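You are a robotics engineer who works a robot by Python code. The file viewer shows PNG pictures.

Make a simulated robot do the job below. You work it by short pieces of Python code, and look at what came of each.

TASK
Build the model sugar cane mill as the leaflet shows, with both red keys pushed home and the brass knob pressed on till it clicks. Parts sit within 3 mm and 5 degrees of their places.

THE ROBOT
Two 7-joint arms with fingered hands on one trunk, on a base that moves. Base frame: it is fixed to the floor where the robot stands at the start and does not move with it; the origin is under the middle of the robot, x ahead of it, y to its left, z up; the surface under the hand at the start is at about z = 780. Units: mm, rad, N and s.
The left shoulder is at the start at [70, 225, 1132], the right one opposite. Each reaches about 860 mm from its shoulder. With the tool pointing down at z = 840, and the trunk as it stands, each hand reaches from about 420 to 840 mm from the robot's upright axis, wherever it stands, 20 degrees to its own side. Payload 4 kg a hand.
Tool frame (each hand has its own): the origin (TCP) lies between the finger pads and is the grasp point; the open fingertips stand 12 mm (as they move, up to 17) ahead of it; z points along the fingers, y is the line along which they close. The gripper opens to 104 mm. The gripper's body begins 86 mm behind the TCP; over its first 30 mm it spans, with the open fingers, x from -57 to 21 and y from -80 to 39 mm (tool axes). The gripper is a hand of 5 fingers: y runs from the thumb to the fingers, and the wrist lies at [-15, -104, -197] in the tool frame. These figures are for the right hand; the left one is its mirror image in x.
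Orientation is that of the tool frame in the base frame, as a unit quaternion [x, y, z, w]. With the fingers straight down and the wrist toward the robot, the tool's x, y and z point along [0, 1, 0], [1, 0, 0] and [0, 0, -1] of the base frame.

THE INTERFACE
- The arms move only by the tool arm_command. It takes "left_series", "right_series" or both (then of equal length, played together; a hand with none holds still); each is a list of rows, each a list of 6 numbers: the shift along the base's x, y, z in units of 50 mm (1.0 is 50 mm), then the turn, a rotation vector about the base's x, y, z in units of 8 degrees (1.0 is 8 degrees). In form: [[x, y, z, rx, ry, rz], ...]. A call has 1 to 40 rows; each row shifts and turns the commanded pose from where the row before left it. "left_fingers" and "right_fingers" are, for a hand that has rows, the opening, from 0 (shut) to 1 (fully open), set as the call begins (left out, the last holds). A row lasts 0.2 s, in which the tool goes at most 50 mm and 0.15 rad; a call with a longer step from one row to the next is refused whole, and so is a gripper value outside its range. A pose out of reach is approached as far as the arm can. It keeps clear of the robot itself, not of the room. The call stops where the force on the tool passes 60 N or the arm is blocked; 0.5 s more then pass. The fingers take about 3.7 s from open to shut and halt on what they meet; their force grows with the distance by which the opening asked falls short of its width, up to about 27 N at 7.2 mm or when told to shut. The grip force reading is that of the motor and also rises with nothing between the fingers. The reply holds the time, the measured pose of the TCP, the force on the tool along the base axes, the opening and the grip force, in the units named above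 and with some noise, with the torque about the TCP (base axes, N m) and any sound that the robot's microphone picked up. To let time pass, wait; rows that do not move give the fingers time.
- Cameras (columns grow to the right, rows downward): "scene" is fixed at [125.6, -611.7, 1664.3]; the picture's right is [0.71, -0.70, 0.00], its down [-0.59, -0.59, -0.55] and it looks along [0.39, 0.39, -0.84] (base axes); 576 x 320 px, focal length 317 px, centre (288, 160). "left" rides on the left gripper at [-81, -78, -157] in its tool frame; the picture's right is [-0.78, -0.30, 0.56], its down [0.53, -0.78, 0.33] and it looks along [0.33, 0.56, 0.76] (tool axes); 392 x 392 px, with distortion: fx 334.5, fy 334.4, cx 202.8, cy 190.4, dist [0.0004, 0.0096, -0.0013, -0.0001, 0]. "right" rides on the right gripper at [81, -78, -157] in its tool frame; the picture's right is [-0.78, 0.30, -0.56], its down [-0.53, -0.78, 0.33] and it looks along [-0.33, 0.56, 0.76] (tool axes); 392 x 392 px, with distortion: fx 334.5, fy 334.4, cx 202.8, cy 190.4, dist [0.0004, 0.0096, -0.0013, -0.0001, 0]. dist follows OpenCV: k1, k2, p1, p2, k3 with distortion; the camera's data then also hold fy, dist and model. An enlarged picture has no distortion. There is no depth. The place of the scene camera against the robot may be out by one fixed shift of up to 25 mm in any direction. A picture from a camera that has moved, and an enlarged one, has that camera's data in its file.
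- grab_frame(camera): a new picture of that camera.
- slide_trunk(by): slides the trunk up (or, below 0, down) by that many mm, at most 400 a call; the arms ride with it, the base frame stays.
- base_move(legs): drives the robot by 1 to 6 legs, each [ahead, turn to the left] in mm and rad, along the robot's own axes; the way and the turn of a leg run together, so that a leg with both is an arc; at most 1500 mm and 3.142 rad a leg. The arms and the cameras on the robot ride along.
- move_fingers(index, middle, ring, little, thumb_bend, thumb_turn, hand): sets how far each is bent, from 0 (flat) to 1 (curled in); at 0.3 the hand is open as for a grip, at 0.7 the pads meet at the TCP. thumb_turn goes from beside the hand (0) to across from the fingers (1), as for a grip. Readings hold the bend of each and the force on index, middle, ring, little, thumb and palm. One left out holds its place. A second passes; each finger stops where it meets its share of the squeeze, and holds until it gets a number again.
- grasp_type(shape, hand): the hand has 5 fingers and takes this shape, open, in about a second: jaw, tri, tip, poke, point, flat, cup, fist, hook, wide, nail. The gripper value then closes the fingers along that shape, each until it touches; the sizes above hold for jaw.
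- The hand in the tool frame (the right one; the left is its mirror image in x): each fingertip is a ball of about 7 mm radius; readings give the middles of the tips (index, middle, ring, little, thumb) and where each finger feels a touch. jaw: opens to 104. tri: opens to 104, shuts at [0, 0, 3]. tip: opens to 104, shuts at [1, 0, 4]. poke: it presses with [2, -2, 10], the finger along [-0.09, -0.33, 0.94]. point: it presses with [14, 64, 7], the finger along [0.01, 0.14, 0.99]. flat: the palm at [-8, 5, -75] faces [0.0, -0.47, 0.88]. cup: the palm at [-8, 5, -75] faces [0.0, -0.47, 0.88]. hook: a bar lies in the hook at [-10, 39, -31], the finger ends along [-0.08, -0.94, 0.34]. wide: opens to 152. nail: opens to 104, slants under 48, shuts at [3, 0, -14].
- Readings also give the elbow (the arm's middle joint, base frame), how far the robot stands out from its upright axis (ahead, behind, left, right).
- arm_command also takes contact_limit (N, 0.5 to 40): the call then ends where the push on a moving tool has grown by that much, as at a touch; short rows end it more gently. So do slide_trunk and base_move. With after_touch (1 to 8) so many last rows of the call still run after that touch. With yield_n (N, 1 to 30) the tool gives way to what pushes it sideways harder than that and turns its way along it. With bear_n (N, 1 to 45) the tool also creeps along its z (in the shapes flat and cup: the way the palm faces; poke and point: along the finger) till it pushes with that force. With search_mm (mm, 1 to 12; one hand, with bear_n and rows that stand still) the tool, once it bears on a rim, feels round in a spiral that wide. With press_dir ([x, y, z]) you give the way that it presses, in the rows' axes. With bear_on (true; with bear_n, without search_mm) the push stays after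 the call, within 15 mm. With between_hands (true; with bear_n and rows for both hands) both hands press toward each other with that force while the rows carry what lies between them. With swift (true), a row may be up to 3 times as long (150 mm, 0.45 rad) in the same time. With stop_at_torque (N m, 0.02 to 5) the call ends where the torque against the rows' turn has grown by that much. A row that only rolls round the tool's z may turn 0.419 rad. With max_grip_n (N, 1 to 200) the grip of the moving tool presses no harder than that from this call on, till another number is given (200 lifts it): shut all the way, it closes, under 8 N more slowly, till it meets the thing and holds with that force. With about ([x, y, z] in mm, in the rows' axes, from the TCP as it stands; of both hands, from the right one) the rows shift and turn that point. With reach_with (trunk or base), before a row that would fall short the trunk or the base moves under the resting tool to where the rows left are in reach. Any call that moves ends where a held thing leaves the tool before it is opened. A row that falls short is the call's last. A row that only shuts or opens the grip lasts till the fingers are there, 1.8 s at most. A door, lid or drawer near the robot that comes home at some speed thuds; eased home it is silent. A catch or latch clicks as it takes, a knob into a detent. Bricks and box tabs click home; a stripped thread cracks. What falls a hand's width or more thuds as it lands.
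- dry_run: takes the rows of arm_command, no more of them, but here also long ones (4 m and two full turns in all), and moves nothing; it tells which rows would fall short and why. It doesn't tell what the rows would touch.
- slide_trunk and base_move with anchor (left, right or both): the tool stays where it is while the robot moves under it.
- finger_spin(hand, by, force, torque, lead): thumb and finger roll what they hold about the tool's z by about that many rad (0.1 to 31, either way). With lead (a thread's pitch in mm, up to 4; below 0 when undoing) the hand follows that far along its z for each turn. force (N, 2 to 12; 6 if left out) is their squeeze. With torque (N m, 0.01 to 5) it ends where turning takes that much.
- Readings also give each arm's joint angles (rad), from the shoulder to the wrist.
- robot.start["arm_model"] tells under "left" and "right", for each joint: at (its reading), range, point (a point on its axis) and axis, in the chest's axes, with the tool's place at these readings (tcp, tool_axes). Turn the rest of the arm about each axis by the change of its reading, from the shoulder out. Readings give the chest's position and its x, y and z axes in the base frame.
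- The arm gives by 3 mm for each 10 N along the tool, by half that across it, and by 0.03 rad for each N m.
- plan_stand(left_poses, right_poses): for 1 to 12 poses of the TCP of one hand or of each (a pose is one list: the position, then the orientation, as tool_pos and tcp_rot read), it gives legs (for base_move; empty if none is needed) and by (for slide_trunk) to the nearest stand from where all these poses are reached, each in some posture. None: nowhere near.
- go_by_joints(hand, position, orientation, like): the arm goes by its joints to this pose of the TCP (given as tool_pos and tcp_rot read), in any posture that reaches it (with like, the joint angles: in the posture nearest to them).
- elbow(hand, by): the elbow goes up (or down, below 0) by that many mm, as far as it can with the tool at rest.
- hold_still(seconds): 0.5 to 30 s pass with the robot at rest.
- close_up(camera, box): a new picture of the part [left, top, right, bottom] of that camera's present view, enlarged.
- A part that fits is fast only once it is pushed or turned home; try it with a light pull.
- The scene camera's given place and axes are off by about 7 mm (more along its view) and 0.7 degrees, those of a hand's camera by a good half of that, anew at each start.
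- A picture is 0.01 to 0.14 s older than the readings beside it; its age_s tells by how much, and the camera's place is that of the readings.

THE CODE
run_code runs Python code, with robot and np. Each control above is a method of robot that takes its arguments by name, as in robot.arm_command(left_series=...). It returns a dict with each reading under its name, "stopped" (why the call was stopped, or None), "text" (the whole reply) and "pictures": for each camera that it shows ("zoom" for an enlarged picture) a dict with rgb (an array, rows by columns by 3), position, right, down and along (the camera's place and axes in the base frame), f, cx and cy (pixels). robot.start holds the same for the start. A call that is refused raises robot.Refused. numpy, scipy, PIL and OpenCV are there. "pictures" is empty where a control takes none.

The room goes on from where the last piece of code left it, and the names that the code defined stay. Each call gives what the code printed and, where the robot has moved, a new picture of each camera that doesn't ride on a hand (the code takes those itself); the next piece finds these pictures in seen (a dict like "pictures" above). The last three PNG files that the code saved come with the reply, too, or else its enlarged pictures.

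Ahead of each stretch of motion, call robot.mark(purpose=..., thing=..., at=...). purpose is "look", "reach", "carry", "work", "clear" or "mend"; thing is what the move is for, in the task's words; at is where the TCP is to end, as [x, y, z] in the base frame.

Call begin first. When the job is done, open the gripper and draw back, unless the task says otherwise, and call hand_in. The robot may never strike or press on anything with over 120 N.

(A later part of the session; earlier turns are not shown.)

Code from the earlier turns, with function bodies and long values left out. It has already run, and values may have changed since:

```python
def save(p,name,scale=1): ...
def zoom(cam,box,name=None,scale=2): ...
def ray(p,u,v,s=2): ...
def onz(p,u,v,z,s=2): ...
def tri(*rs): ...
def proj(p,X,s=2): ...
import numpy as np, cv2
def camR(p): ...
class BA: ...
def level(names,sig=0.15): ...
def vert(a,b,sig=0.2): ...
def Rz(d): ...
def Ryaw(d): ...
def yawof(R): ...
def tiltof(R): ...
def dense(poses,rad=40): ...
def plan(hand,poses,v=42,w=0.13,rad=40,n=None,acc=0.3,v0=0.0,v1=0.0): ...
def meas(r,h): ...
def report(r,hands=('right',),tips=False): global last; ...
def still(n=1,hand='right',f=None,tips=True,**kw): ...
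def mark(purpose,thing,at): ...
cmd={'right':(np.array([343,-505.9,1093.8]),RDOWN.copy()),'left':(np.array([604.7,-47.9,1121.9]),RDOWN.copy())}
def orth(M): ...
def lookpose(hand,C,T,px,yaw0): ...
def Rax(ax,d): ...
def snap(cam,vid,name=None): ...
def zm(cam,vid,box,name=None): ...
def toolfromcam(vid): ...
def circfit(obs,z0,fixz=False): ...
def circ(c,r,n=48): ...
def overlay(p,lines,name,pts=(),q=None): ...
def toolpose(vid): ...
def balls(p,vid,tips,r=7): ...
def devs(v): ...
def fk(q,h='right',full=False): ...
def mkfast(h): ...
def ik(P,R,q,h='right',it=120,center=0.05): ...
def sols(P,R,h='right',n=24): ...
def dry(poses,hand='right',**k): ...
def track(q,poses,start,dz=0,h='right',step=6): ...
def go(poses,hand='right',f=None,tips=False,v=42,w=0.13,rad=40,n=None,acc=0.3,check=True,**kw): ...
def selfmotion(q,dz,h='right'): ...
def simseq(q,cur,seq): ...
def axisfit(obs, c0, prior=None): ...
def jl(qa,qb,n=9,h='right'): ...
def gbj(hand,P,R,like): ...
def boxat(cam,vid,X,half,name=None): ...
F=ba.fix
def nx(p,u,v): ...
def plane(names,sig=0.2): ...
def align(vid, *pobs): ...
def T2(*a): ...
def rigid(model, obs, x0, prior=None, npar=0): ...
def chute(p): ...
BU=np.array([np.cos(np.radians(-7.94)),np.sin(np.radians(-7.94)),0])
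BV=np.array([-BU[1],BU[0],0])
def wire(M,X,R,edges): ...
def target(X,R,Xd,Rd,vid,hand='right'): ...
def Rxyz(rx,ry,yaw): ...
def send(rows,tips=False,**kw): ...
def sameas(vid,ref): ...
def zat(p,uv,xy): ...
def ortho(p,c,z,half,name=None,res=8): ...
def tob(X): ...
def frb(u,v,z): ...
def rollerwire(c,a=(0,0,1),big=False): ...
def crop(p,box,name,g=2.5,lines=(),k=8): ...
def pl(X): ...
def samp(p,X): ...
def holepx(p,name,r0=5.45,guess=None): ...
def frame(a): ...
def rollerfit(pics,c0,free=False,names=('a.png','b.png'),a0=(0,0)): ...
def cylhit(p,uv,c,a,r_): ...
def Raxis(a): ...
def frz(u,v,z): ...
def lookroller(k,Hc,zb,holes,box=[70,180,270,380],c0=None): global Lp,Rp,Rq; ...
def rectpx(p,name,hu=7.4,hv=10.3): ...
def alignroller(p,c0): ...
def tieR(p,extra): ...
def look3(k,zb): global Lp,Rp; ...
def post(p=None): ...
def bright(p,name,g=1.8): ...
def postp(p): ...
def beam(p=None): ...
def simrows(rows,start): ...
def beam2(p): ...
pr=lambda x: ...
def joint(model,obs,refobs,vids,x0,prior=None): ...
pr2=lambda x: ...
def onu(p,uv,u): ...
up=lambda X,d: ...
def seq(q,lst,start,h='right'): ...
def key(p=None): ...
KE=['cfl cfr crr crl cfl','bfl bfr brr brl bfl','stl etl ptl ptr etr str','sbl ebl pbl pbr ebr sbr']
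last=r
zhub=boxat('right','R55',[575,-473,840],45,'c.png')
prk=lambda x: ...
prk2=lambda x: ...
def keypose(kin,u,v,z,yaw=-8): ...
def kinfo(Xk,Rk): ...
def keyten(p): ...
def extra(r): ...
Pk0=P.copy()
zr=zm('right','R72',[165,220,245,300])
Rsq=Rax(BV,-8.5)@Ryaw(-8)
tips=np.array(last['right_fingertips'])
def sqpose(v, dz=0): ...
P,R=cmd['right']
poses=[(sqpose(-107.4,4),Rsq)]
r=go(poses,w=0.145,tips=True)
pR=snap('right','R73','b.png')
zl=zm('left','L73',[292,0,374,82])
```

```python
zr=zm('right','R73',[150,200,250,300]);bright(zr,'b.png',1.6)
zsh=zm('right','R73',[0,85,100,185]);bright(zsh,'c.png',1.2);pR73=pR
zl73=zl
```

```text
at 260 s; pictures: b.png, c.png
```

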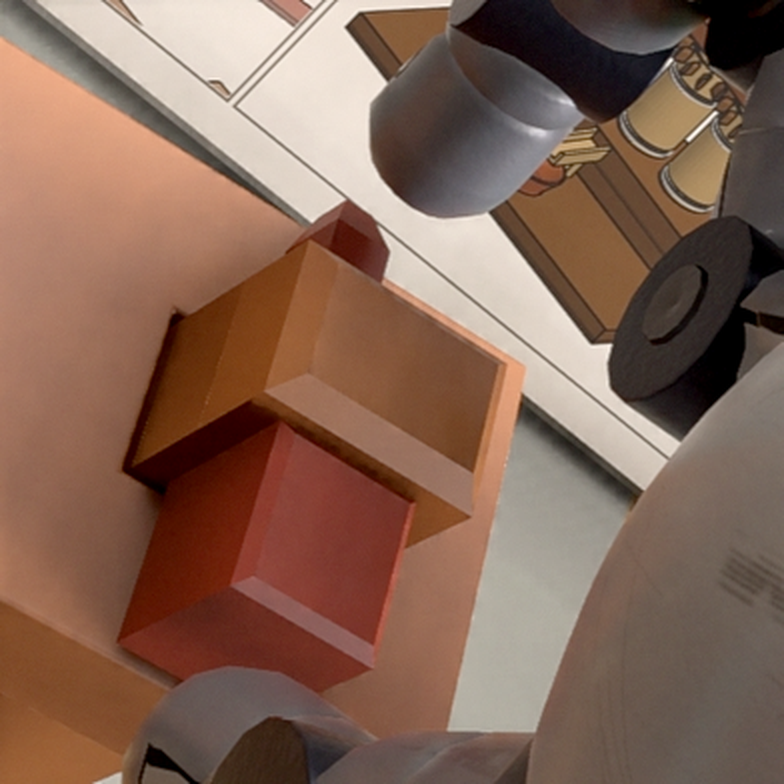

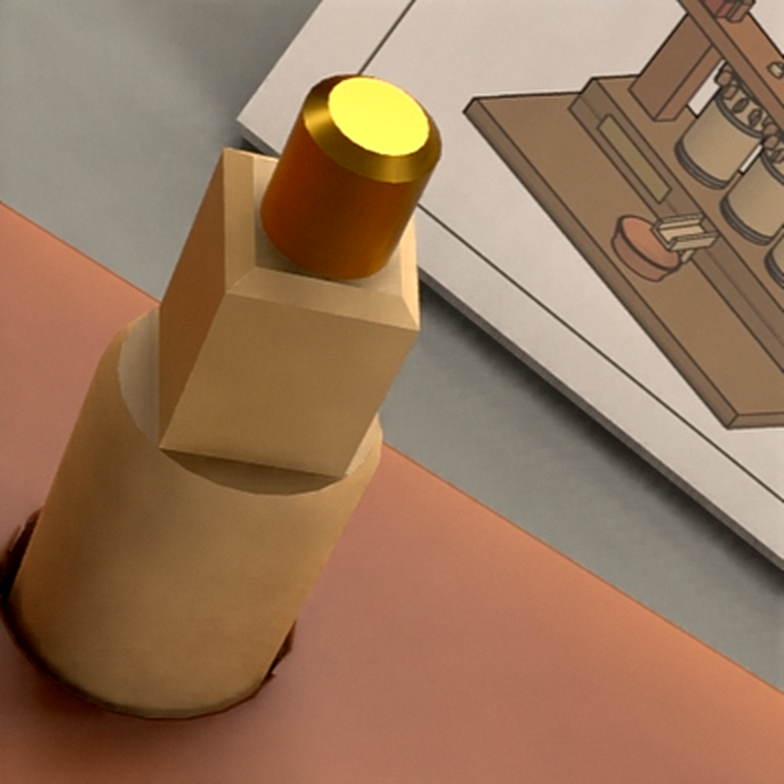

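```python
oL=[(zl,{'crl':(416,286),'cfl':(331,300),'brl':(457,412),'bfl':(372,422),'tfr':(405,238),'Tcfr':(421,210),'Tcfl':(307,301),'Tcbl':(226,316),'Ttfr':(389,207)})]
oR=[(zr,{'cfl':(277,420),'cfr':(417,504),'crl':(231,584),'crr':(373,667),'brl':(116,640),'trl':(253,574),'trr':(375,647),'Tcbl':(308,238),'Tcfl':(263,393),'Tcfr':(472,516),'Ttfl':(308,372),'Ttfr':(473,472),'Ttbr':(501,365),'ptl':(348,200)})]
Xk,Rk,gp=joint(keyten,oL+oR,[(zl,{'TR_cfr':(421,210),'TR_cfl':(307,301)})],['R73','L73'],list(frz(-15,-108,930))+[0,0,-8,1,0,0]);kinfo(Xk,Rk)
Pt,Rt=toolpose('R73');tips=np.array(last['right_fingertips'])
for i in (0,4): print(i,'in key frame',Rk.T@(Pt+Rt@tips[i]-Xk))
print('index tri',Rk.T@(T2(zl,(183,285),zr,(437,150))-Xk))
overlay(zl,balls(zl,'R73',tips[[0]])+balls(zl,'R73',tips[[4]],r=8)+wire(key(),Xk,Rk,KE),'a.png')
```

```text
pos [ 578.14 -102.13  929.13] mill [ -13.57 -107.3   100.36] rx,ry,yaw [ 0.25  0.34 -9.32] par [ 0.24 -0.37  0.02] 
  sd [0.76 0.92 0.37 0.35 0.28 0.24 0.18 0.17 0.21] max res 10.0 dv [ 0.01 -0.55  0.09 -1.16 -1.38 -1.37 -0.23  0.31 -0.01  0.86  1.53  0.99]
origin [ -13.57 -107.3 ] 929.13 tip bottom [  22.62 -108.17] 928.89 yaw -1.32 pitch(tip up) -0.38 roll(left up) 0.20
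0 in key frame [35.93  1.98 22.86]
4 in key frame [-19.99   1.37  14.82]
    [ 612.82 -105.57  948.49] [0.38, 0.38]
index tri [34.65  2.29 19.59]
at 260 s; pictures: a.png
```

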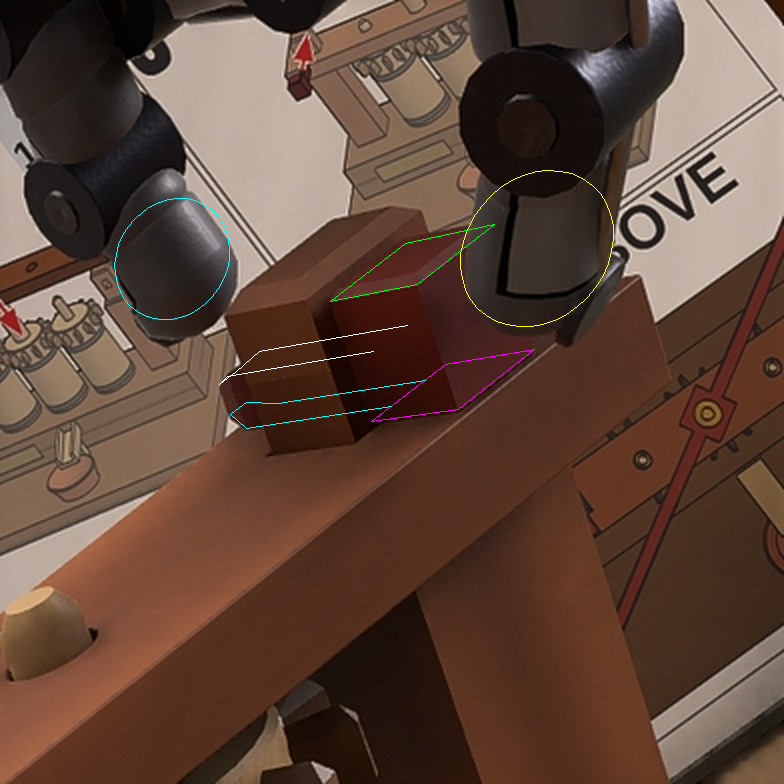

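```python
P,R=cmd['right']
r=go([(P-0.6*BU-1.8*BV+np.array([0,0,-3.7]),R)],v=2,acc=0.5,contact_limit=4,tips=True)
r=still(1,f=0,max_grip_n=22);print(extra(r))
pL=snap('left','L74');sameas('L74','L73');pR=snap('right','R74')
zl=zm('left','L74',[292,0,374,82]);bright(zl,'a.png',1.6)
zr=zm('right','R74',[150,200,250,300]);bright(zr,'b.png',1.6)
```

```text
t 261.0 stopped None ["right joints allow a turn about the tool's z of: [1.92, -3.84]"]
  right pos [ 585.  -103.3  947.4] dev [1.76 1.64 0.6 ] yaw -8.0 tilt [ 8.33 -1.4 ] F [-0.1, 0.6, 0.3] T [0.01, -0.03, 0.01] w 39.8 g 0.1 ff [0.0, 0.1, 0.0, 0.0, 0.0, 0.0]
    right joints allow a turn about the tool's z of [1.92, -3.84]
   tips [[-0.2, 28.6, 3.9], [-8.5, -3.7, -46.9], [-25.1, -7.2, -54.8], [-35.9, -8.9, -62.3], [0.1, -27.9, 3.2]] bend [0.54, 0.93, 0.95, 0.96, 0.54, 1.0] q [1.501, 0.593, -1.494, 1.913, 0.742, -1.534, 1.45] elbow [351.0, -393.9, 1110.5] chest [0.4, -0.1, 1129.1]
t 262.3 stopped None ["right joints allow a turn about the tool's z of: [1.92, -3.84]"]
  right pos [ 584.  -103.7  948. ] dev [0.76 1.24 1.2 ] yaw -8.2 tilt [ 8.56 -1.5 ] F [0.0, -0.1, 1.4] T [-0.04, -0.02, -0.01] w 25.9 g 8.1 ff [6.0, 0.0, 0.0, 0.0, 4.6, 0.0]
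    right_mean force [-0.03, -0.2, 0.57]
    right_touch [[1.4, 16.3, 4.8], None, None, None, [-0.3, -14.9, 4.7]]
    right joints allow a turn about the tool's z of [1.92, -3.84]
   tips [[0.8, 19.5, 4.3], [-8.2, -4.3, -50.2], [-25.0, -7.0, -58.2], [-36.3, -8.2, -63.5], [-0.1, -19.9, 3.3]] bend [0.6, 0.95, 0.97, 0.98, 0.6, 1.0] q [1.503, 0.593, -1.492, 1.915, 0.74, -1.534, 1.45] elbow [351.0, -393.9, 1110.5] chest [0.2, -0.1, 1129.2]
[]
at 262 s; pictures: scene, a.png, b.png
```

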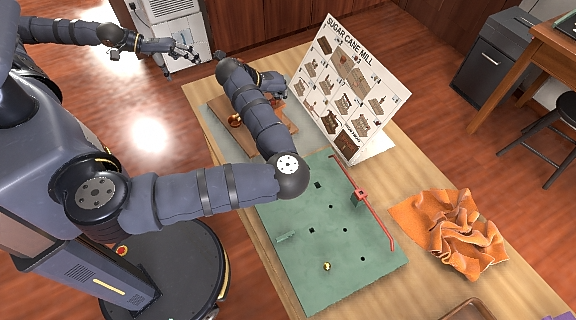

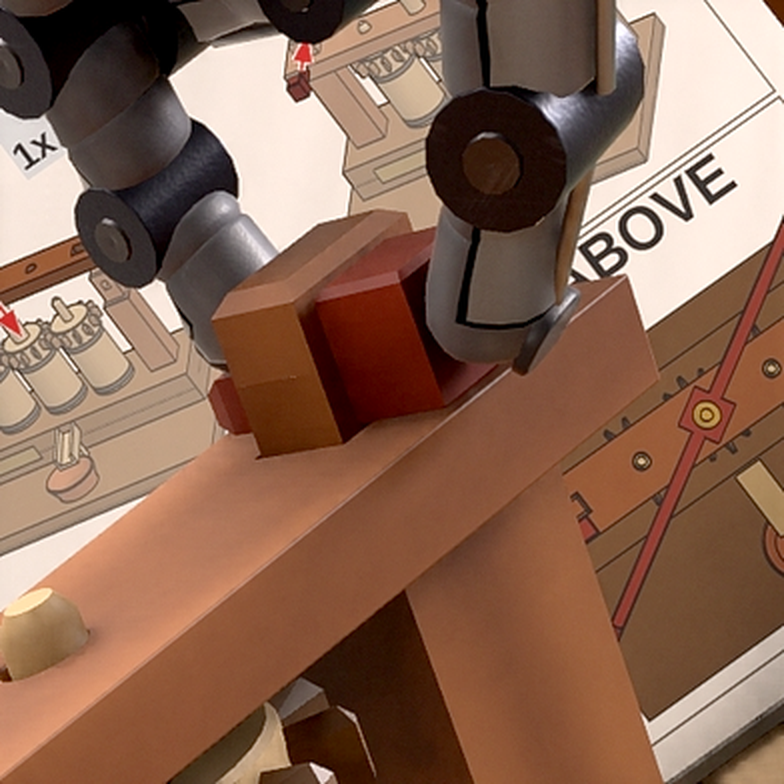

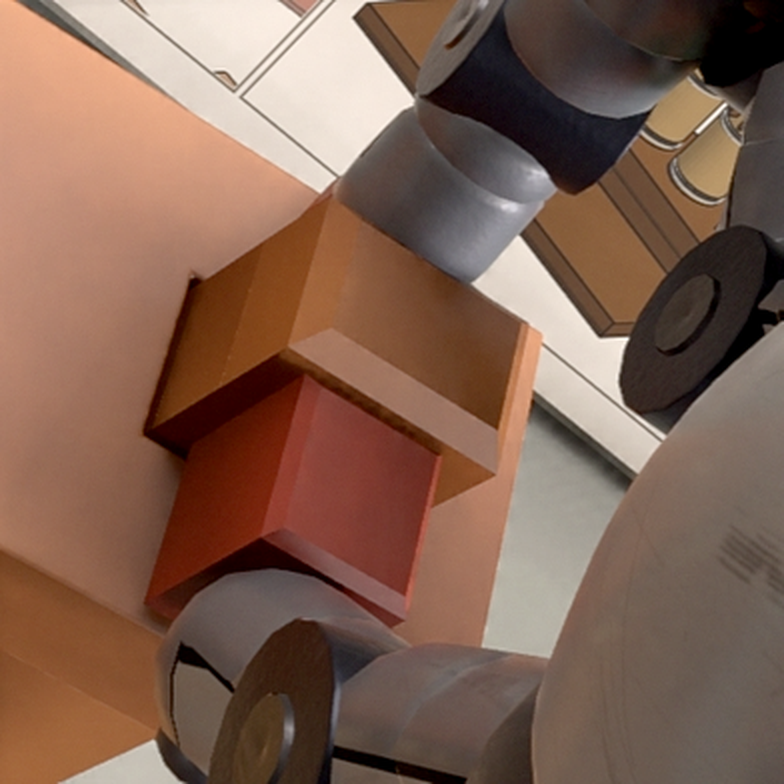

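```python
r=still(3,f=0,max_grip_n=22);print(extra(r))
```

```text
t 263.4 stopped None ["right joints allow a turn about the tool's z of: [1.92, -3.84]"]
  right pos [ 583.9 -103.4  948.1] dev [0.66 1.54 1.3 ] yaw -8.2 tilt [ 8.56 -1.5 ] F [0.5, 0.1, 2.7] T [0.0, -0.07, 0.0] w 23.1 g 16.8 ff [16.6, 0.1, 0.0, 0.1, 14.1, 0.0]
    right_mean force [-0.18, 0.4, 1.96]
    right_touch [[1.3, 14.8, 5.6], None, None, None, [0.5, -15.0, 4.5]]
    right joints allow a turn about the tool's z of [1.92, -3.84]
   tips [[-0.2, 18.8, 4.5], [-8.6, -2.8, -55.3], [-25.6, -6.0, -61.6], [-35.9, -7.2, -67.7], [-0.1, -19.9, 3.3]] bend [0.61, 0.98, 1.0, 1.0, 0.61, 1.0] q [1.503, 0.593, -1.492, 1.915, 0.742, -1.534, 1.45] elbow [351.0, -393.9, 1110.5] chest [0.2, 0.1, 1129.1]
[]
at 263 s; pictures: scene
```

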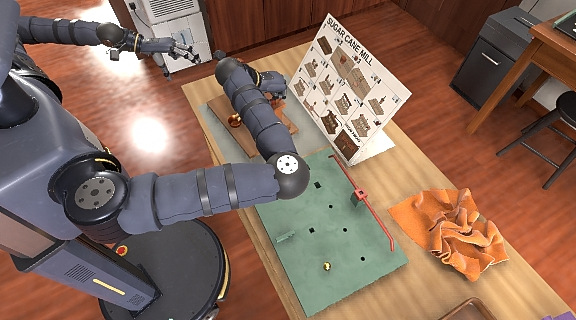

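```python
r=robot.hold_still(seconds=0.5);last=r;report(r);print(extra(r))
pL=snap('left','L75');sameas('L75','L73');pR=snap('right','R75')
zl=zm('left','L75',[292,0,374,82]);bright(zl,'a.png',1.6)
zr=zm('right','R75',[150,200,250,300]);bright(zr,'b.png',1.6)
zf=zm('right','R75',[50,35,230,215],'c.png')
```

```text
t 263.9 stopped None []
  right pos [ 583.7 -105.1  950.1] dev [ 0.46 -0.16  3.3 ] yaw -8.3 tilt [ 8.47 -1.59] F [-0.1, -2.5, 3.4] T [0.04, -0.04, -0.14] w 23.8 g 20.9 ff [22.8, 0.0, 0.0, 0.0, 16.9, 0.0]
    right_mean force [-0.2, -0.4, 2.5]
    right_touch [[5.2, 14.8, 5.9], None, None, None, [0.8, -13.0, 3.8]]
[]
Traceback (most recent call last):
  File "code163", line 3, in <module>
    zl=zm('left','L75',[292,0,374,82]);bright(zl,'a.png',1.6)
  File "code11", line 22, in zm
    assert np.linalg.norm(ba.views[vid][1]-p['position'])<0.01,'view changed'
           ^^^^^^^^^^^^^^^^^^^^^^^^^^^^^^^^^^^^^^^^^^^^^^^^^^^
AssertionError: view changed
at 264 s; pictures: scene, 668_zoom.png
```

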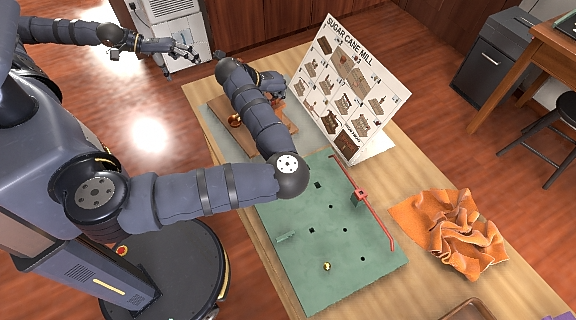

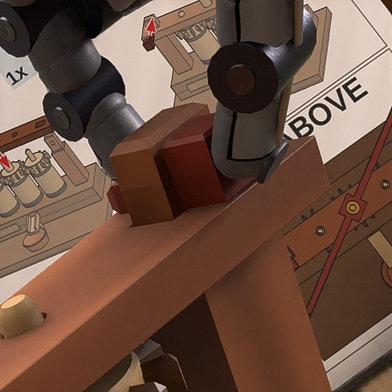

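```python
r=still(1,f=42);print(extra(r))
pL=snap('left','L76','c.png');sameas('L76','L73');pR=snap('right','R76')
zl=zm('left','L76',[292,0,374,82]);bright(zl,'a.png',1.6)
zr=zm('right','R76',[150,200,250,300]);bright(zr,'b.png',1.6)
```

```text
t 265.8 stopped None ["right joints allow a turn about the tool's z of: [1.92, -3.84]"]
  right pos [ 584.6 -102.8  947.5] dev [1.36 2.14 0.7 ] yaw -8.0 tilt [ 8.25 -1.31] F [0.1, 1.1, 0.6] T [-0.02, -0.02, 0.03] w 44.4 g 0.0 ff [0.0, 0.0, 0.0, 0.1, 0.0, 0.1]
    right_mean force [-0.19, 0.41, 0.81]
    right joints allow a turn about the tool's z of [1.92, -3.84]
   tips [[-0.3, 28.3, 4.5], [-9.0, -3.7, -47.6], [-26.0, -8.8, -57.1], [-36.9, -9.4, -63.2], [-0.1, -30.0, 2.8]] bend [0.53, 0.93, 0.96, 0.97, 0.53, 1.0] q [1.501, 0.593, -1.492, 1.913, 0.742, -1.534, 1.45] elbow [354.6, -393.5, 1109.4] chest [0.5, -0.1, 1129.1]
[]
at 266 s; pictures: scene, c.png, a.png, b.png
```

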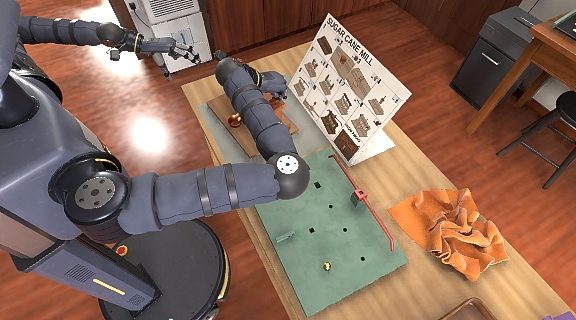

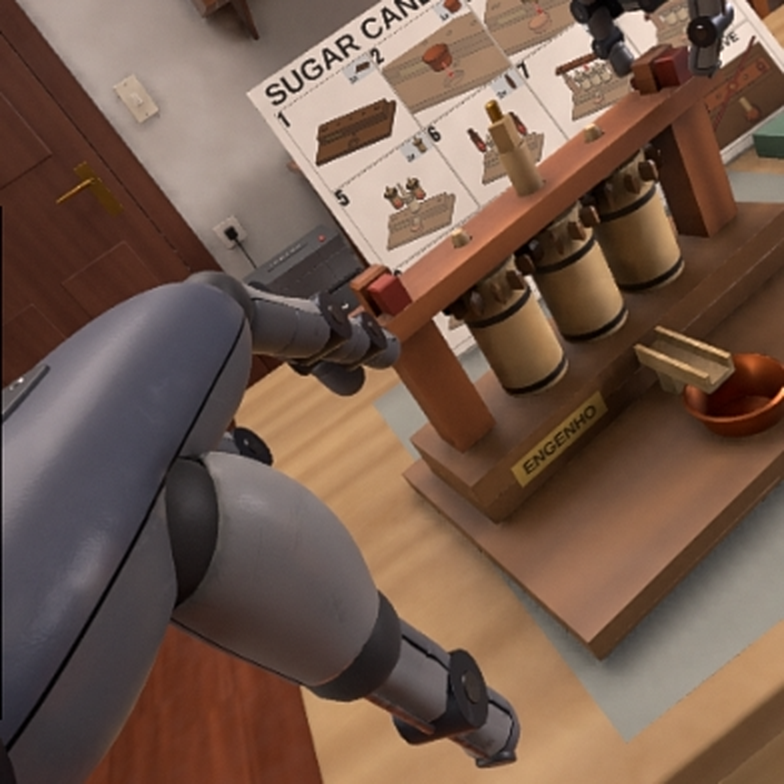

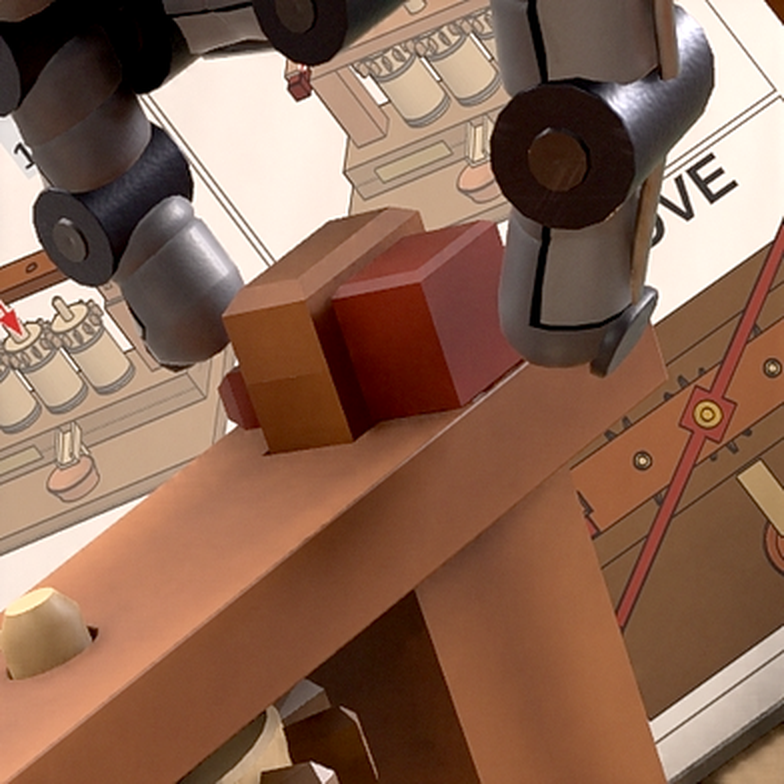

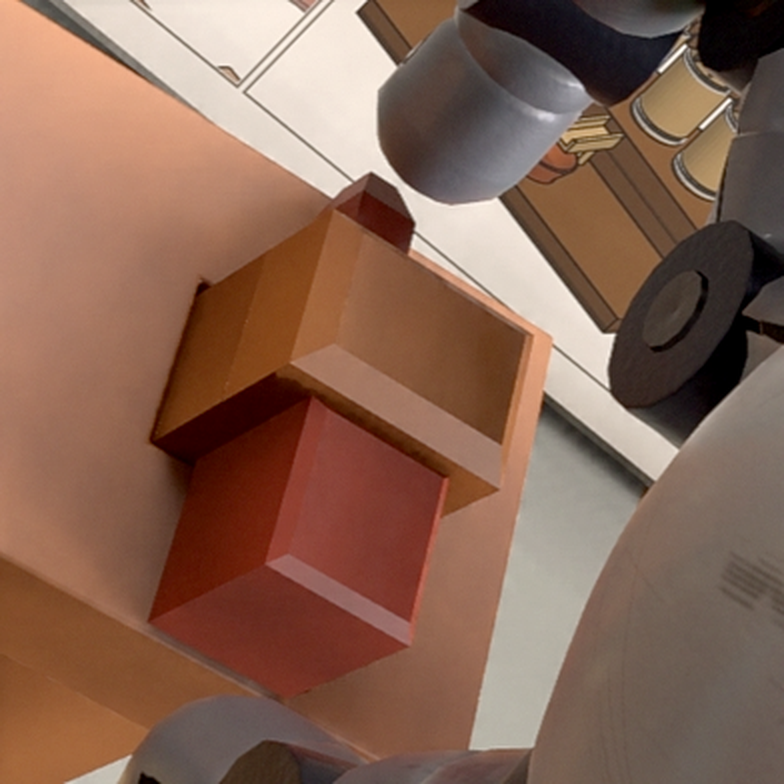

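```python
P,R=cmd['right'];PsqR=P.copy()
PsqL=P+215.6*BV+np.array([0,0,0.9])-0.7*BU
poses=[(up(P,22),R),(up(P,55)+70*BV,R),(up(PsqL,55)-60*BV,R),(up(PsqL,25),R),(up(PsqL,2),R)]
print(track(last['right_joint angles'],poses,cmd['right']))
print('wrist',tob(PsqL+R@np.array([-15,-104,-197])),'cam',tob(PsqL+R@np.array([81,-78,-157])))
Pl,Rl=cmd['left']
for nm,t in (('L tip',[0,60,4]),('L knuckle',[-10,60,-75]),('L knuckle2',[45,50,-80]),('L back',[0,20,-125]),('L wrist',[15,-104,-197]),('Lcam',[-81,-78,-157])): print(nm,tob(Pl+Rl@np.array(t)))
```

```text
(array([ 1.53, -0.05, -1.53,  1.32,  0.73, -1.55,  1.51]), np.float64(0.35), np.float64(0.001), array([ 398., -188., 1120.]))
wrist [-140.82   91.33  298.39] cam [-109.09  187.31  262.69]
L tip [-121.09  158.49  141.36]
L knuckle [-152.78  177.33  211.94]
L knuckle2 [-136.36  230.25  203.  ]
L back [-197.46  217.88  235.6 ]
L wrist [-315.31  300.86  239.  ]
Lcam [-326.4   194.51  231.23]
at 266 s; pictures: none, as the robot has not moved
```

```python
rowsR=plan('right',poses,v=36,rad=20)
rowsL=plan('left',[(Pl-45*BU+5*BV,Rl)],n=6)
rowsL=rowsL+[[0]*6]*(len(rowsR)-len(rowsL))
print(len(rowsR),len(rowsL))
d=robot.dry_run(left_series=rowsL,right_series=rowsR);print(d['text'][:300])
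if 'every row is in reach' in d['text']:
    mark('reach','red key',PsqL)
    r=send({'right':rowsR,'left':rowsL},tips=True)
    print(cmd)
    pL=snap('left','L77','c.png');pR=snap('right','R77')
    zl=boxat('left','L77',frz(-8,108,940),36);bright(zl,'a.png',1.6)
    zr=zm('right','R77',[150,200,250,300]);bright(zr,'b.png',1.6)
```

```text
11 11
every row is in reach
left fingertips at the last pose, as now bent (base frame): [[459.0, 180.0, 970.0], [470.0, 193.0, 967.0], [413.0, 261.0, 985.0], [417.0, 273.0, 989.0], [374.0, 244.0, 916.0]]
right fingertips at the last pose, as now bent (base frame): [[642.0, 106.0, 951.0], [601.0, 103.0, 99
t 268.4 stopped None ["left joints allow a turn about the tool's z of: [0.0, -0.175]", "right joints allow a turn about the tool's z of: [0.698, -2.269]"]
  right pos [613.8 111.1 951.2] dev [1.47 2.41 1.5 ] yaw -8.0 tilt [ 8.4  -1.48] F [-0.1, 0.6, 0.9] T [-0.01, -0.01, -0.01] w 43.5 g 0.1 ff [0.1, 0.1, 0.0, 0.0, 0.0, 0.0]
    right joints allow a turn about the tool's z of [0.698, -2.269]
   tips [[-0.3, 28.3, 4.5], [-9.0, -3.7, -47.6], [-24.9, -6.8, -54.1], [-35.6, -9.6, -62.7], [0.6, -29.2, 2.6]] bend [0.53, 0.93, 0.95, 0.97, 0.53, 1.0] q [1.541, -0.065, -1.525, 1.306, 0.738, -1.557, 1.499] elbow [398.7, -184.3, 1119.9] chest [-0.1, 0.5, 1128.9]
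  left pos [420.4 215.2 943.8] dev [ 2.21 -1.76 -2.18] yaw -31.9 tilt [ 16.56 -22.38] F [1.4, 0.6, 0.8] T [0.01, 0.0, 0.01] w 102.1 g 0.0 ff [0.0, 0.0, 0.0, 0.1, 0.0, 0.1]
    left joints allow a turn about the tool's z of [0.0, -0.175]
   tips [[-9.3, 59.3, 2.9], [7.7, 59.1, 3.9], [24.9, -6.4, -53.9], [35.8, -7.7, -61.7], [-0.6, -59.7, 1.3]] bend [0.31, 0.3, 0.95, 0.96, 0.3, 0.97] q [0.38, 1.689, -0.7, 2.416, 0.883, -0.166, 0.731] elbow [76.9, 553.8, 1157.8] chest [-0.1, 0.5, 1128.9]
{'right': (array([612.33, 108.69, 949.7 ]), array([[ 0.14,  0.98,  0.15],
       [ 0.99, -0.14, -0.02],
       [ 0.  ,  0.15, -0.99]])), 'left': (array([418.19, 216.96, 945.98]), array([[ 0.59,  0.75,  0.29],
       [ 0.79, -0.47, -0.39],
       [-0.16,  0.46, -0.87]]))}
at 268 s; pictures: scene, c.png, a.png, b.png
```

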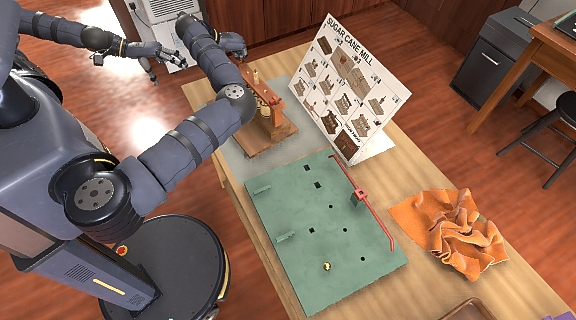

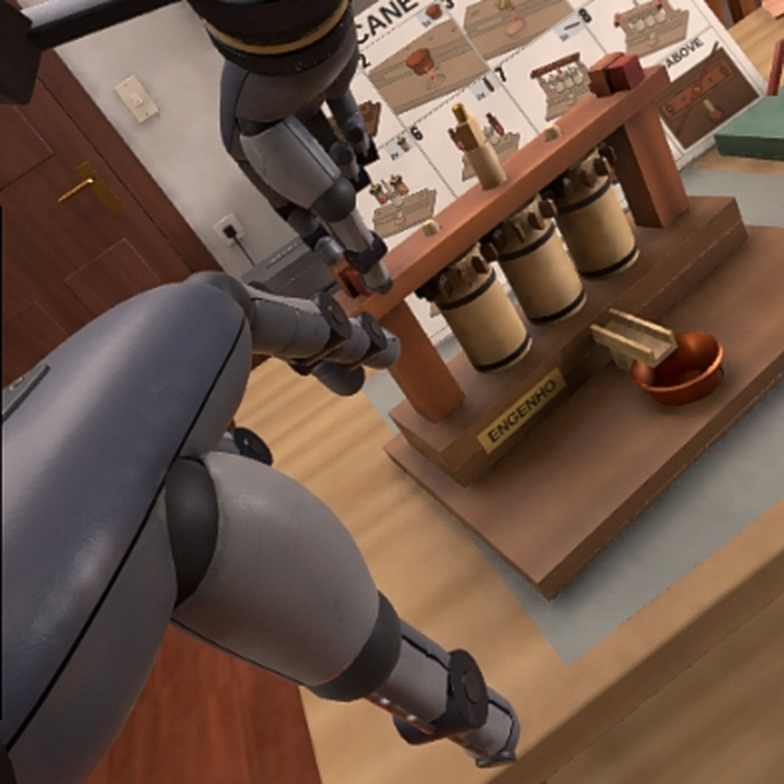

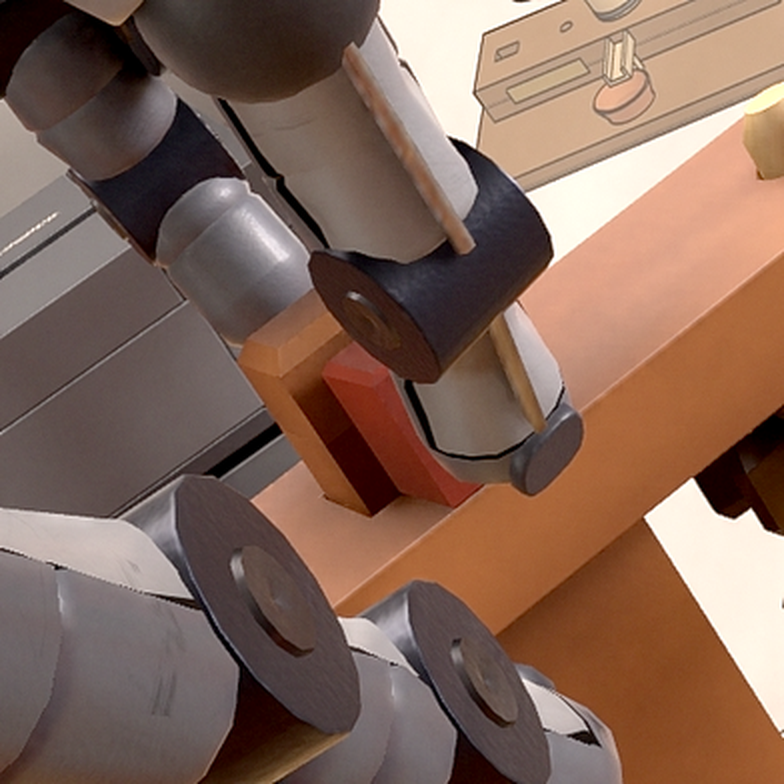

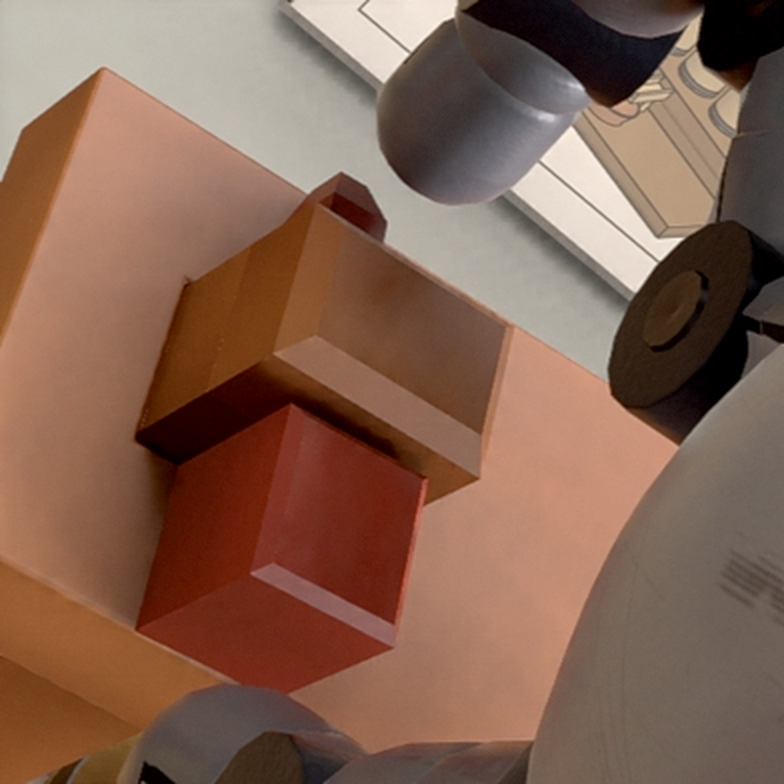

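```python
P,R=cmd['right']
mark('work','red key',up(P,-1.8))
r=go([(P-0.3*BU+0.2*BV+np.array([0,0,-1.8]),R)],n=2,contact_limit=4)
r=still(1,f=0,max_grip_n=17);print(extra(r))
if min(last['right_finger forces'][0],last['right_finger forces'][4])<12:
    r=still(3,f=0,max_grip_n=17);print(extra(r))
zr=zm('right','R78',[150,200,250,300]);bright(zr,'b.png',1.6)
```

```text
t 269.2 stopped None ["right joints allow a turn about the tool's z of: [0.698, -2.269]"]
  right pos [614.3 110.8 948.9] dev [2.24 1.87 1.  ] yaw -8.1 tilt [ 8.33 -1.4 ] F [1.3, 0.2, 0.0] T [0.01, -0.01, -0.01] w 43.5 g 0.1 ff [0.1, 0.1, 0.0, 0.0, 0.0, 0.1]
    right joints allow a turn about the tool's z of [0.698, -2.269]
t 271.1 stopped None ["right joints allow a turn about the tool's z of: [0.698, -2.269]"]
  right pos [614.2 111.  948.4] dev [2.14 2.07 0.5 ] yaw -8.0 tilt [ 8.25 -1.31] F [0.1, -0.5, -0.1] T [0.03, 0.01, -0.02] w 24.6 g 17.0 ff [15.6, 0.0, 0.0, 0.0, 15.4, 0.0]
    right_mean force [-0.12, -0.12, 0.05]
    right_touch [[1.0, 14.0, 2.9], None, None, None, [0.3, -12.6, 3.4]]
    right joints allow a turn about the tool's z of [0.698, -2.269]
   tips [[0.9, 19.5, 4.1], [-8.8, -4.3, -53.9], [-23.8, -6.4, -62.1], [-36.5, -6.7, -67.8], [-0.9, -18.4, 1.8]] bend [0.61, 0.98, 1.0, 1.0, 0.61, 1.0] q [1.546, -0.061, -1.541, 1.309, 0.749, -1.548, 1.511] elbow [396.6, -185.1, 1121.3] chest [-0.0, 0.3, 1130.0]
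[]
at 271 s; pictures: scene, b.png
```

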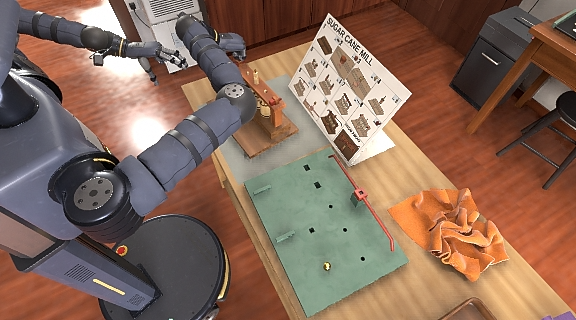

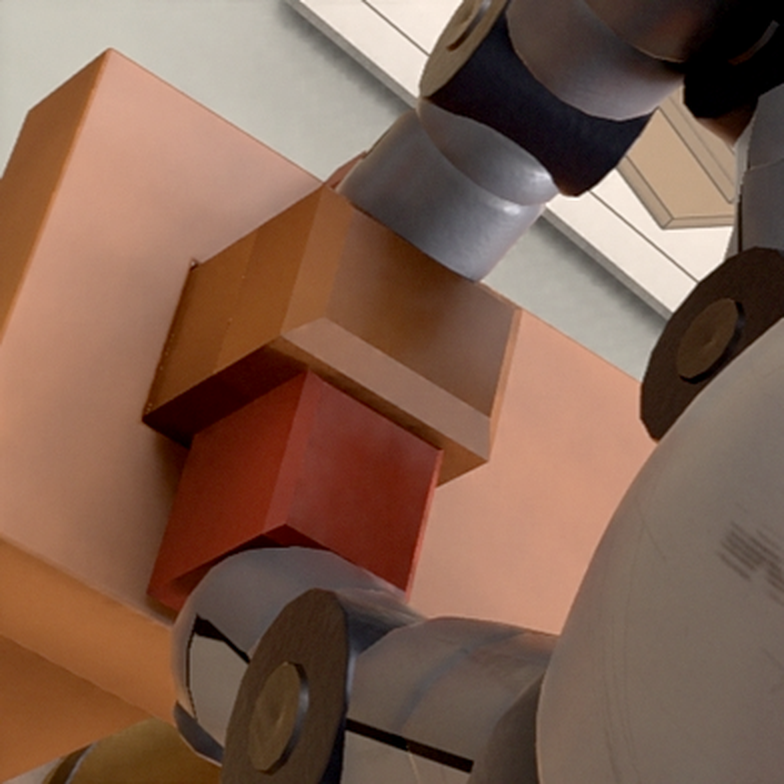

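```python
mark('clear','red key',frz(-7,60,1005))
r=still(1,f=44);print(extra(r))
pR=snap('right','R79')
zr=zm('right','R79',[150,200,250,300]);bright(zr,'b.png',1.6)
sh=boxat('scene','S',[575,-473,845],16,'a.png')
sw=boxat('scene','S',[575,-473,845],60,'c.png')
```

```text
t 272.6 stopped None ["right joints allow a turn about the tool's z of: [0.698, -2.269]"]
  right pos [614.3 111.  948.8] dev [2.24 2.07 0.9 ] yaw -8.1 tilt [ 8.33 -1.4 ] F [0.0, -0.6, -0.2] T [-0.01, 0.02, 0.03] w 43.8 g 0.1 ff [0.1, 0.0, 0.0, 0.1, 0.1, 0.0]
    right_mean force [-0.05, -0.22, -0.07]
    right joints allow a turn about the tool's z of [0.698, -2.269]
   tips [[-0.1, 28.6, 4.1], [-8.7, -4.0, -48.0], [-25.4, -6.9, -55.3], [-36.5, -7.5, -62.5], [-0.1, -30.1, 2.7]] bend [0.53, 0.93, 0.95, 0.97, 0.52, 1.0] q [1.546, -0.061, -1.543, 1.309, 0.747, -1.548, 1.511] elbow [397.6, -186.4, 1124.8] chest [-0.0, 0.3, 1130.0]
[]
at 273 s; pictures: scene, b.png, a.png, c.png
```

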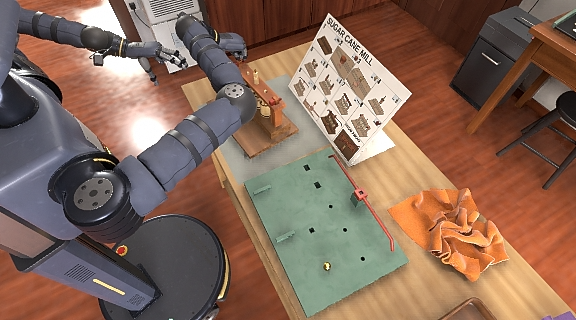

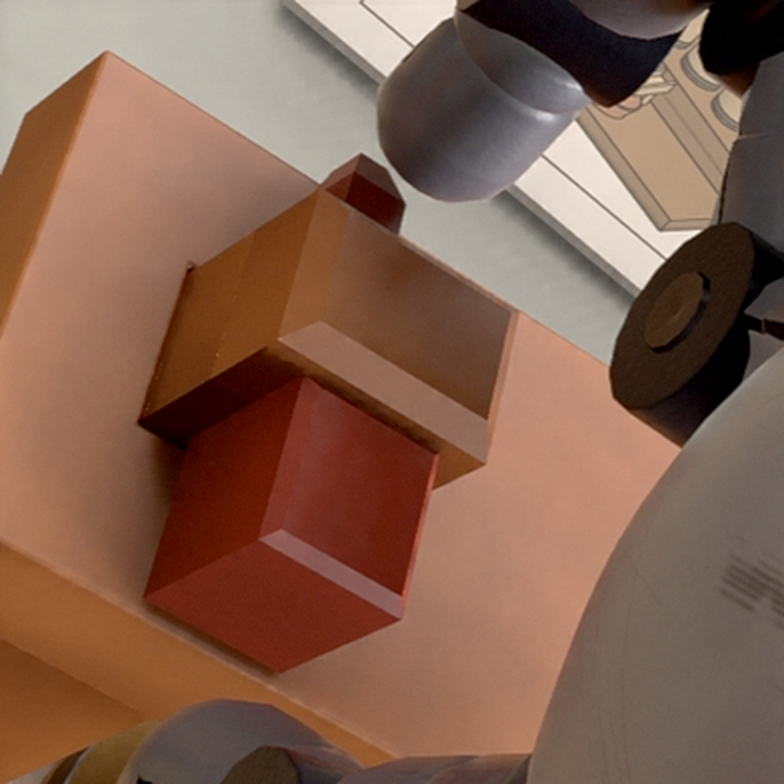

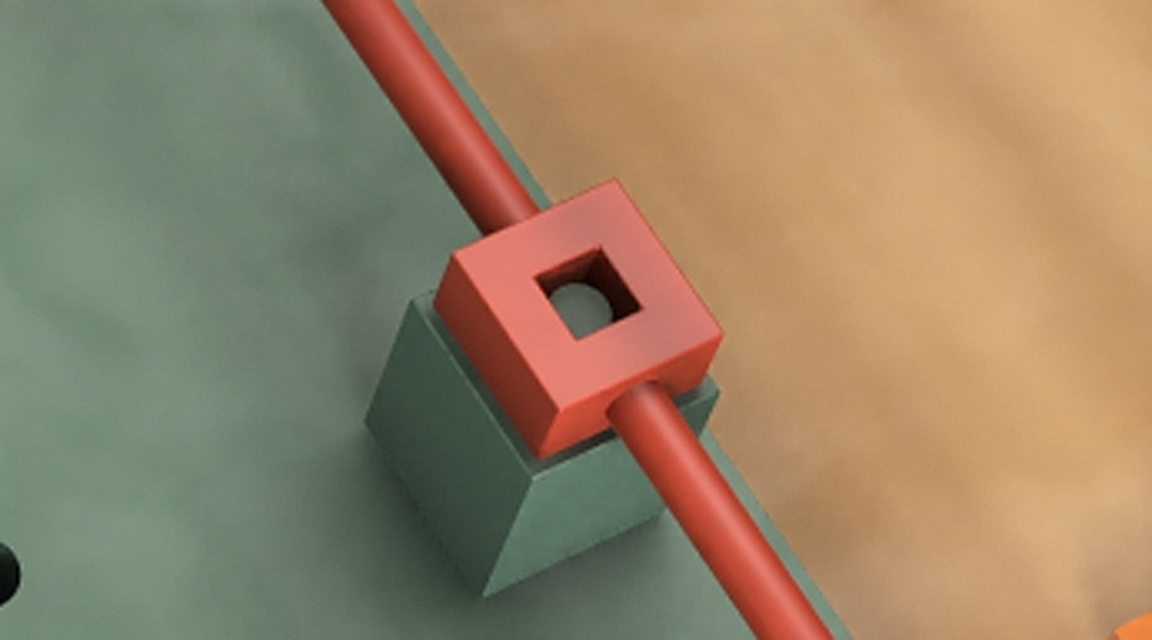

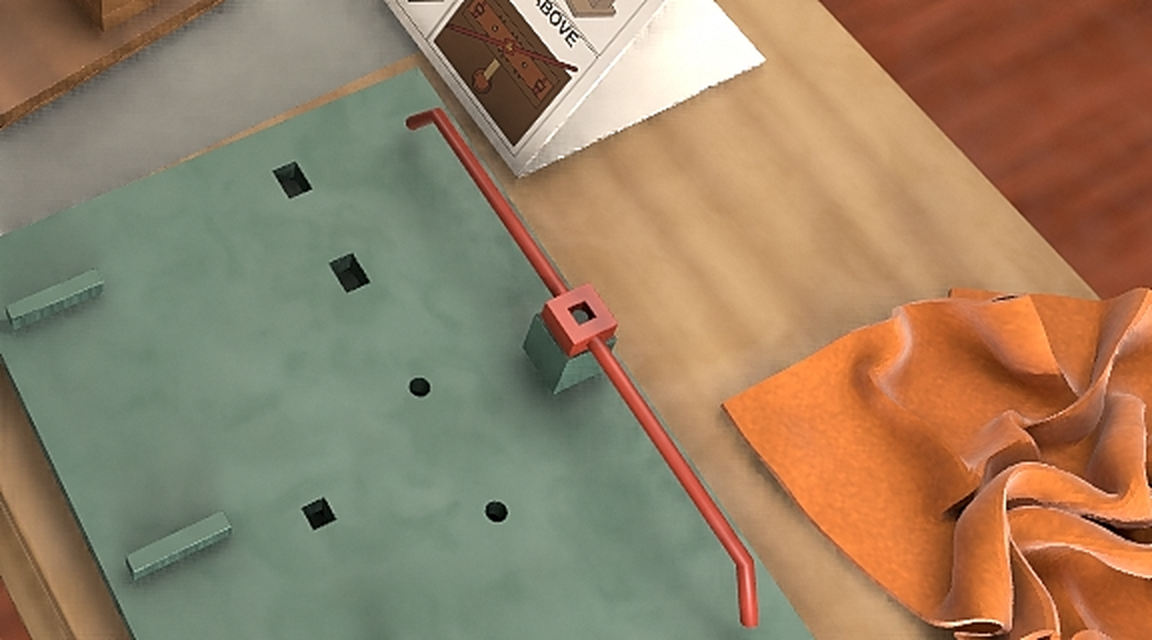

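```python
def hub(p=None):
    if p is None or len(p)==0: p=hp_
    a,H,h=p;M={}
    for A,su in (('b',1),('f',-1)):
        for B,sv in (('l',1),('r',-1)):
            M['t'+A+B]=[su*a,sv*a,0];M['b'+A+B]=[su*a,sv*a,-H];M['h'+A+B]=[su*h,sv*h,0];M['g'+A+B]=[su*h,sv*h,-H]
    M['rl']=[0,150,-H/2];M['rr']=[0,-150,-H/2]
    return M
HE=['tfl tfr tbr tbl tfl','bfl bfr bbr bbl bfl','hfl hfr hbr hbl hfl','rl rr']
oh=[(sh,{'tbl':(616,179),'tbr':(724,333),'tfr':(561,408),'tfl':(454,254),'bfl':(432,304),'bfr':(538,459),'bbr':(699,386),'hbl':(602,245),'hbr':(645,309),'hfr':(578,340),'hfl':(533,277)}),
    (zhub,{'tfl':(346,189),'tbl':(511,189),'tbr':(617,414),'tfr':(458,430),'bfl':(247,281),'bfr':(357,513),'hfl':(430,258),'hbl':(498,256),'hbr':(543,351),'hfr':(476,356)})]
XH,RH,hp_=joint(hub,oh,[],['R55'],[575,-473,853,0,0,-18,14,16,5.7],lambda x:x[3:5]/0.3)
overlay(sw,wire(hub(),XH,RH,HE),'a.png')
def onplane(p,uv,X0,n):
    q=F(p);C=np.array(q['position'],float);d=np.array(onz(q,uv[0],uv[1],700.))-C;return C+d*((X0-C)@n)/(d@n)
for uv in [(438,114),(411,124),(745,563),(749,620)]: print(RH.T@(onplane(sw,uv,XH,RH[:,0])-XH))
def sqr(p=None):
    if p is None or len(p)==0: p=sp_
    a,H,Hp=p;M={'pin':[0,0,Hp]}
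    for A,su in (('b',1),('f',-1)):
        for B,sv in (('l',1),('r',-1)):
            M['t'+A+B]=[su*a,sv*a,H];M['b'+A+B]=[su*a,sv*a,0]
    return M
SE=['tfl tfr tbr tbl tfl','bfl bfr bbr bbl bfl']
osq=[(zsh,{'tbl':(223,146),'tfl':(224,291),'tfr':(420,330),'bfl':(159,447),'bfr':(346,477),'bbl':(158,305),'pin':(379,116)})]
XS,RS,sp_=rigid(sqr,osq,list(frz(0,0,955))+[0,0,22,5.4,14,27],lambda x:np.r_[x[3:5]/0.3,tob(x[:3])[:2]/0.4])
```

```text
pos [ 574.51 -473.56  855.54] mill [  34.15 -475.67   26.77] rx,ry,yaw [  0.01   0.07 -18.34] par [13.75 15.79  5.7 ] 
  sd [1.13 0.38 2.01 0.22 0.24 0.22 0.08 0.19 0.06] max res 2.4 dv [ 0.82 -0.46  0.09 -0.29 -0.18 -1.33]
[  0.   147.63  -7.88]
[  0.   169.41 -47.29]
[  -0.   -148.27   -8.96]
[  -0.   -167.67  -43.05]
pos [606.39   2.66 956.34] rx,ry,yaw [-0.18  0.06 22.29] par [ 5.06 15.56 26.63] 
   sd [0.41 0.05 0.54 0.16 0.29 0.35 0.03 0.17 0.23] max res px 1.5
at 273 s; pictures: a.png
```

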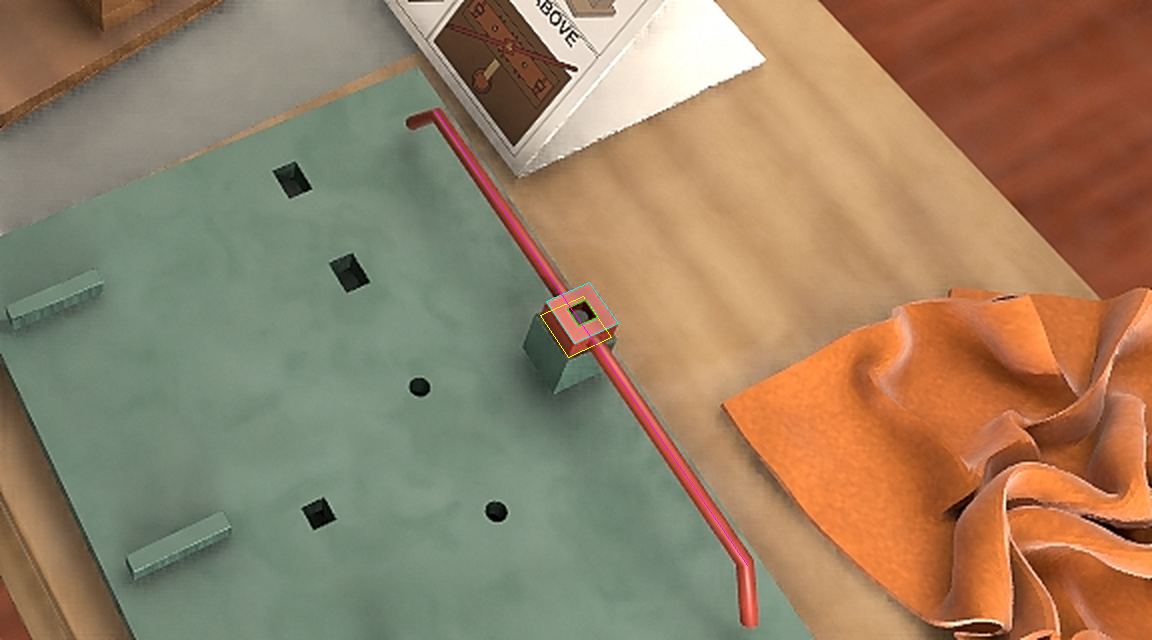

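```python
P,R=cmd['right']
Rh=Ryaw(-18.1)
Pg=np.array([575.0,-473.4,851.5])+Rh@np.array([0,3.0,0])-np.array([1.0,0.5,0])
poses=[(up(P,24),R),(up(P,56)-60*BV,Rax(BV,-6)@Ryaw(-9)),(frz(-5,-130,1000),Ryaw(-12)),(up(Pg,60)+np.array([0,25,0]),Rh),(up(Pg,32),Rh)]
print(track(last['right_joint angles'],poses+[(Pg,Rh)],cmd['right']))
mark('reach','red sweep',Pg)
r=go(poses,rad=22,tips=True)
r=robot.grasp_type(shape='tri',hand='right'); last=r; report(r,tips=True)
```

```text
(array([ 1.28,  1.29, -1.46,  1.61,  1.01, -0.92,  0.84]), np.float64(0.35), np.float64(0.003), array([ 177., -536., 1102.]))
t 277.0 stopped None ["right joints allow a turn about the tool's z of: [2.443, -1.92]"]
  right pos [ 577.7 -473.7  883.3] dev [ 0.85  1.13 -0.2 ] yaw -18.1 tilt [-0.21 -0.29] F [-0.1, 0.8, 0.3] T [-0.01, 0.03, 0.0] w 44.4 g 0.1 ff [0.0, 0.0, 0.1, 0.1, 0.0, 0.1]
    right joints allow a turn about the tool's z of [2.443, -1.92]
   tips [[-0.1, 28.6, 4.1], [-9.4, -3.8, -46.9], [-25.4, -6.9, -55.3], [-36.2, -7.5, -62.0], [-0.1, -30.1, 2.7]] bend [0.52, 0.93, 0.95, 0.96, 0.52, 1.0] q [1.314, 1.295, -1.4, 1.634, 1.049, -1.012, 0.794] elbow [177.5, -534.2, 1105.9] chest [-0.1, -0.0, 1130.1]
t 277.9 stopped None []
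  right pos [ 577.9 -473.3  883.7] dev [1.05 1.53 0.2 ] yaw -18.1 tilt [-0.12 -0.23] F [-0.3, 0.3, 0.1] T [0.0, 0.0, 0.01] w 97.2 g 0.0 ff [0.0, 0.0, 0.0, 0.0, 0.0, 0.1]
   tips [[8.1, 56.6, 3.0], [-9.3, 52.2, 4.7], [-25.4, -6.9, -55.3], [-36.2, -7.5, -62.0], [0.3, -58.6, 1.9]] bend [0.31, 0.34, 0.95, 0.96, 0.33, 0.97] q [1.316, 1.295, -1.4, 1.634, 1.049, -1.012, 0.794] elbow [177.5, -534.2, 1105.9] chest [-0.1, -0.0, 1130.1]
at 278 s; pictures: scene
```

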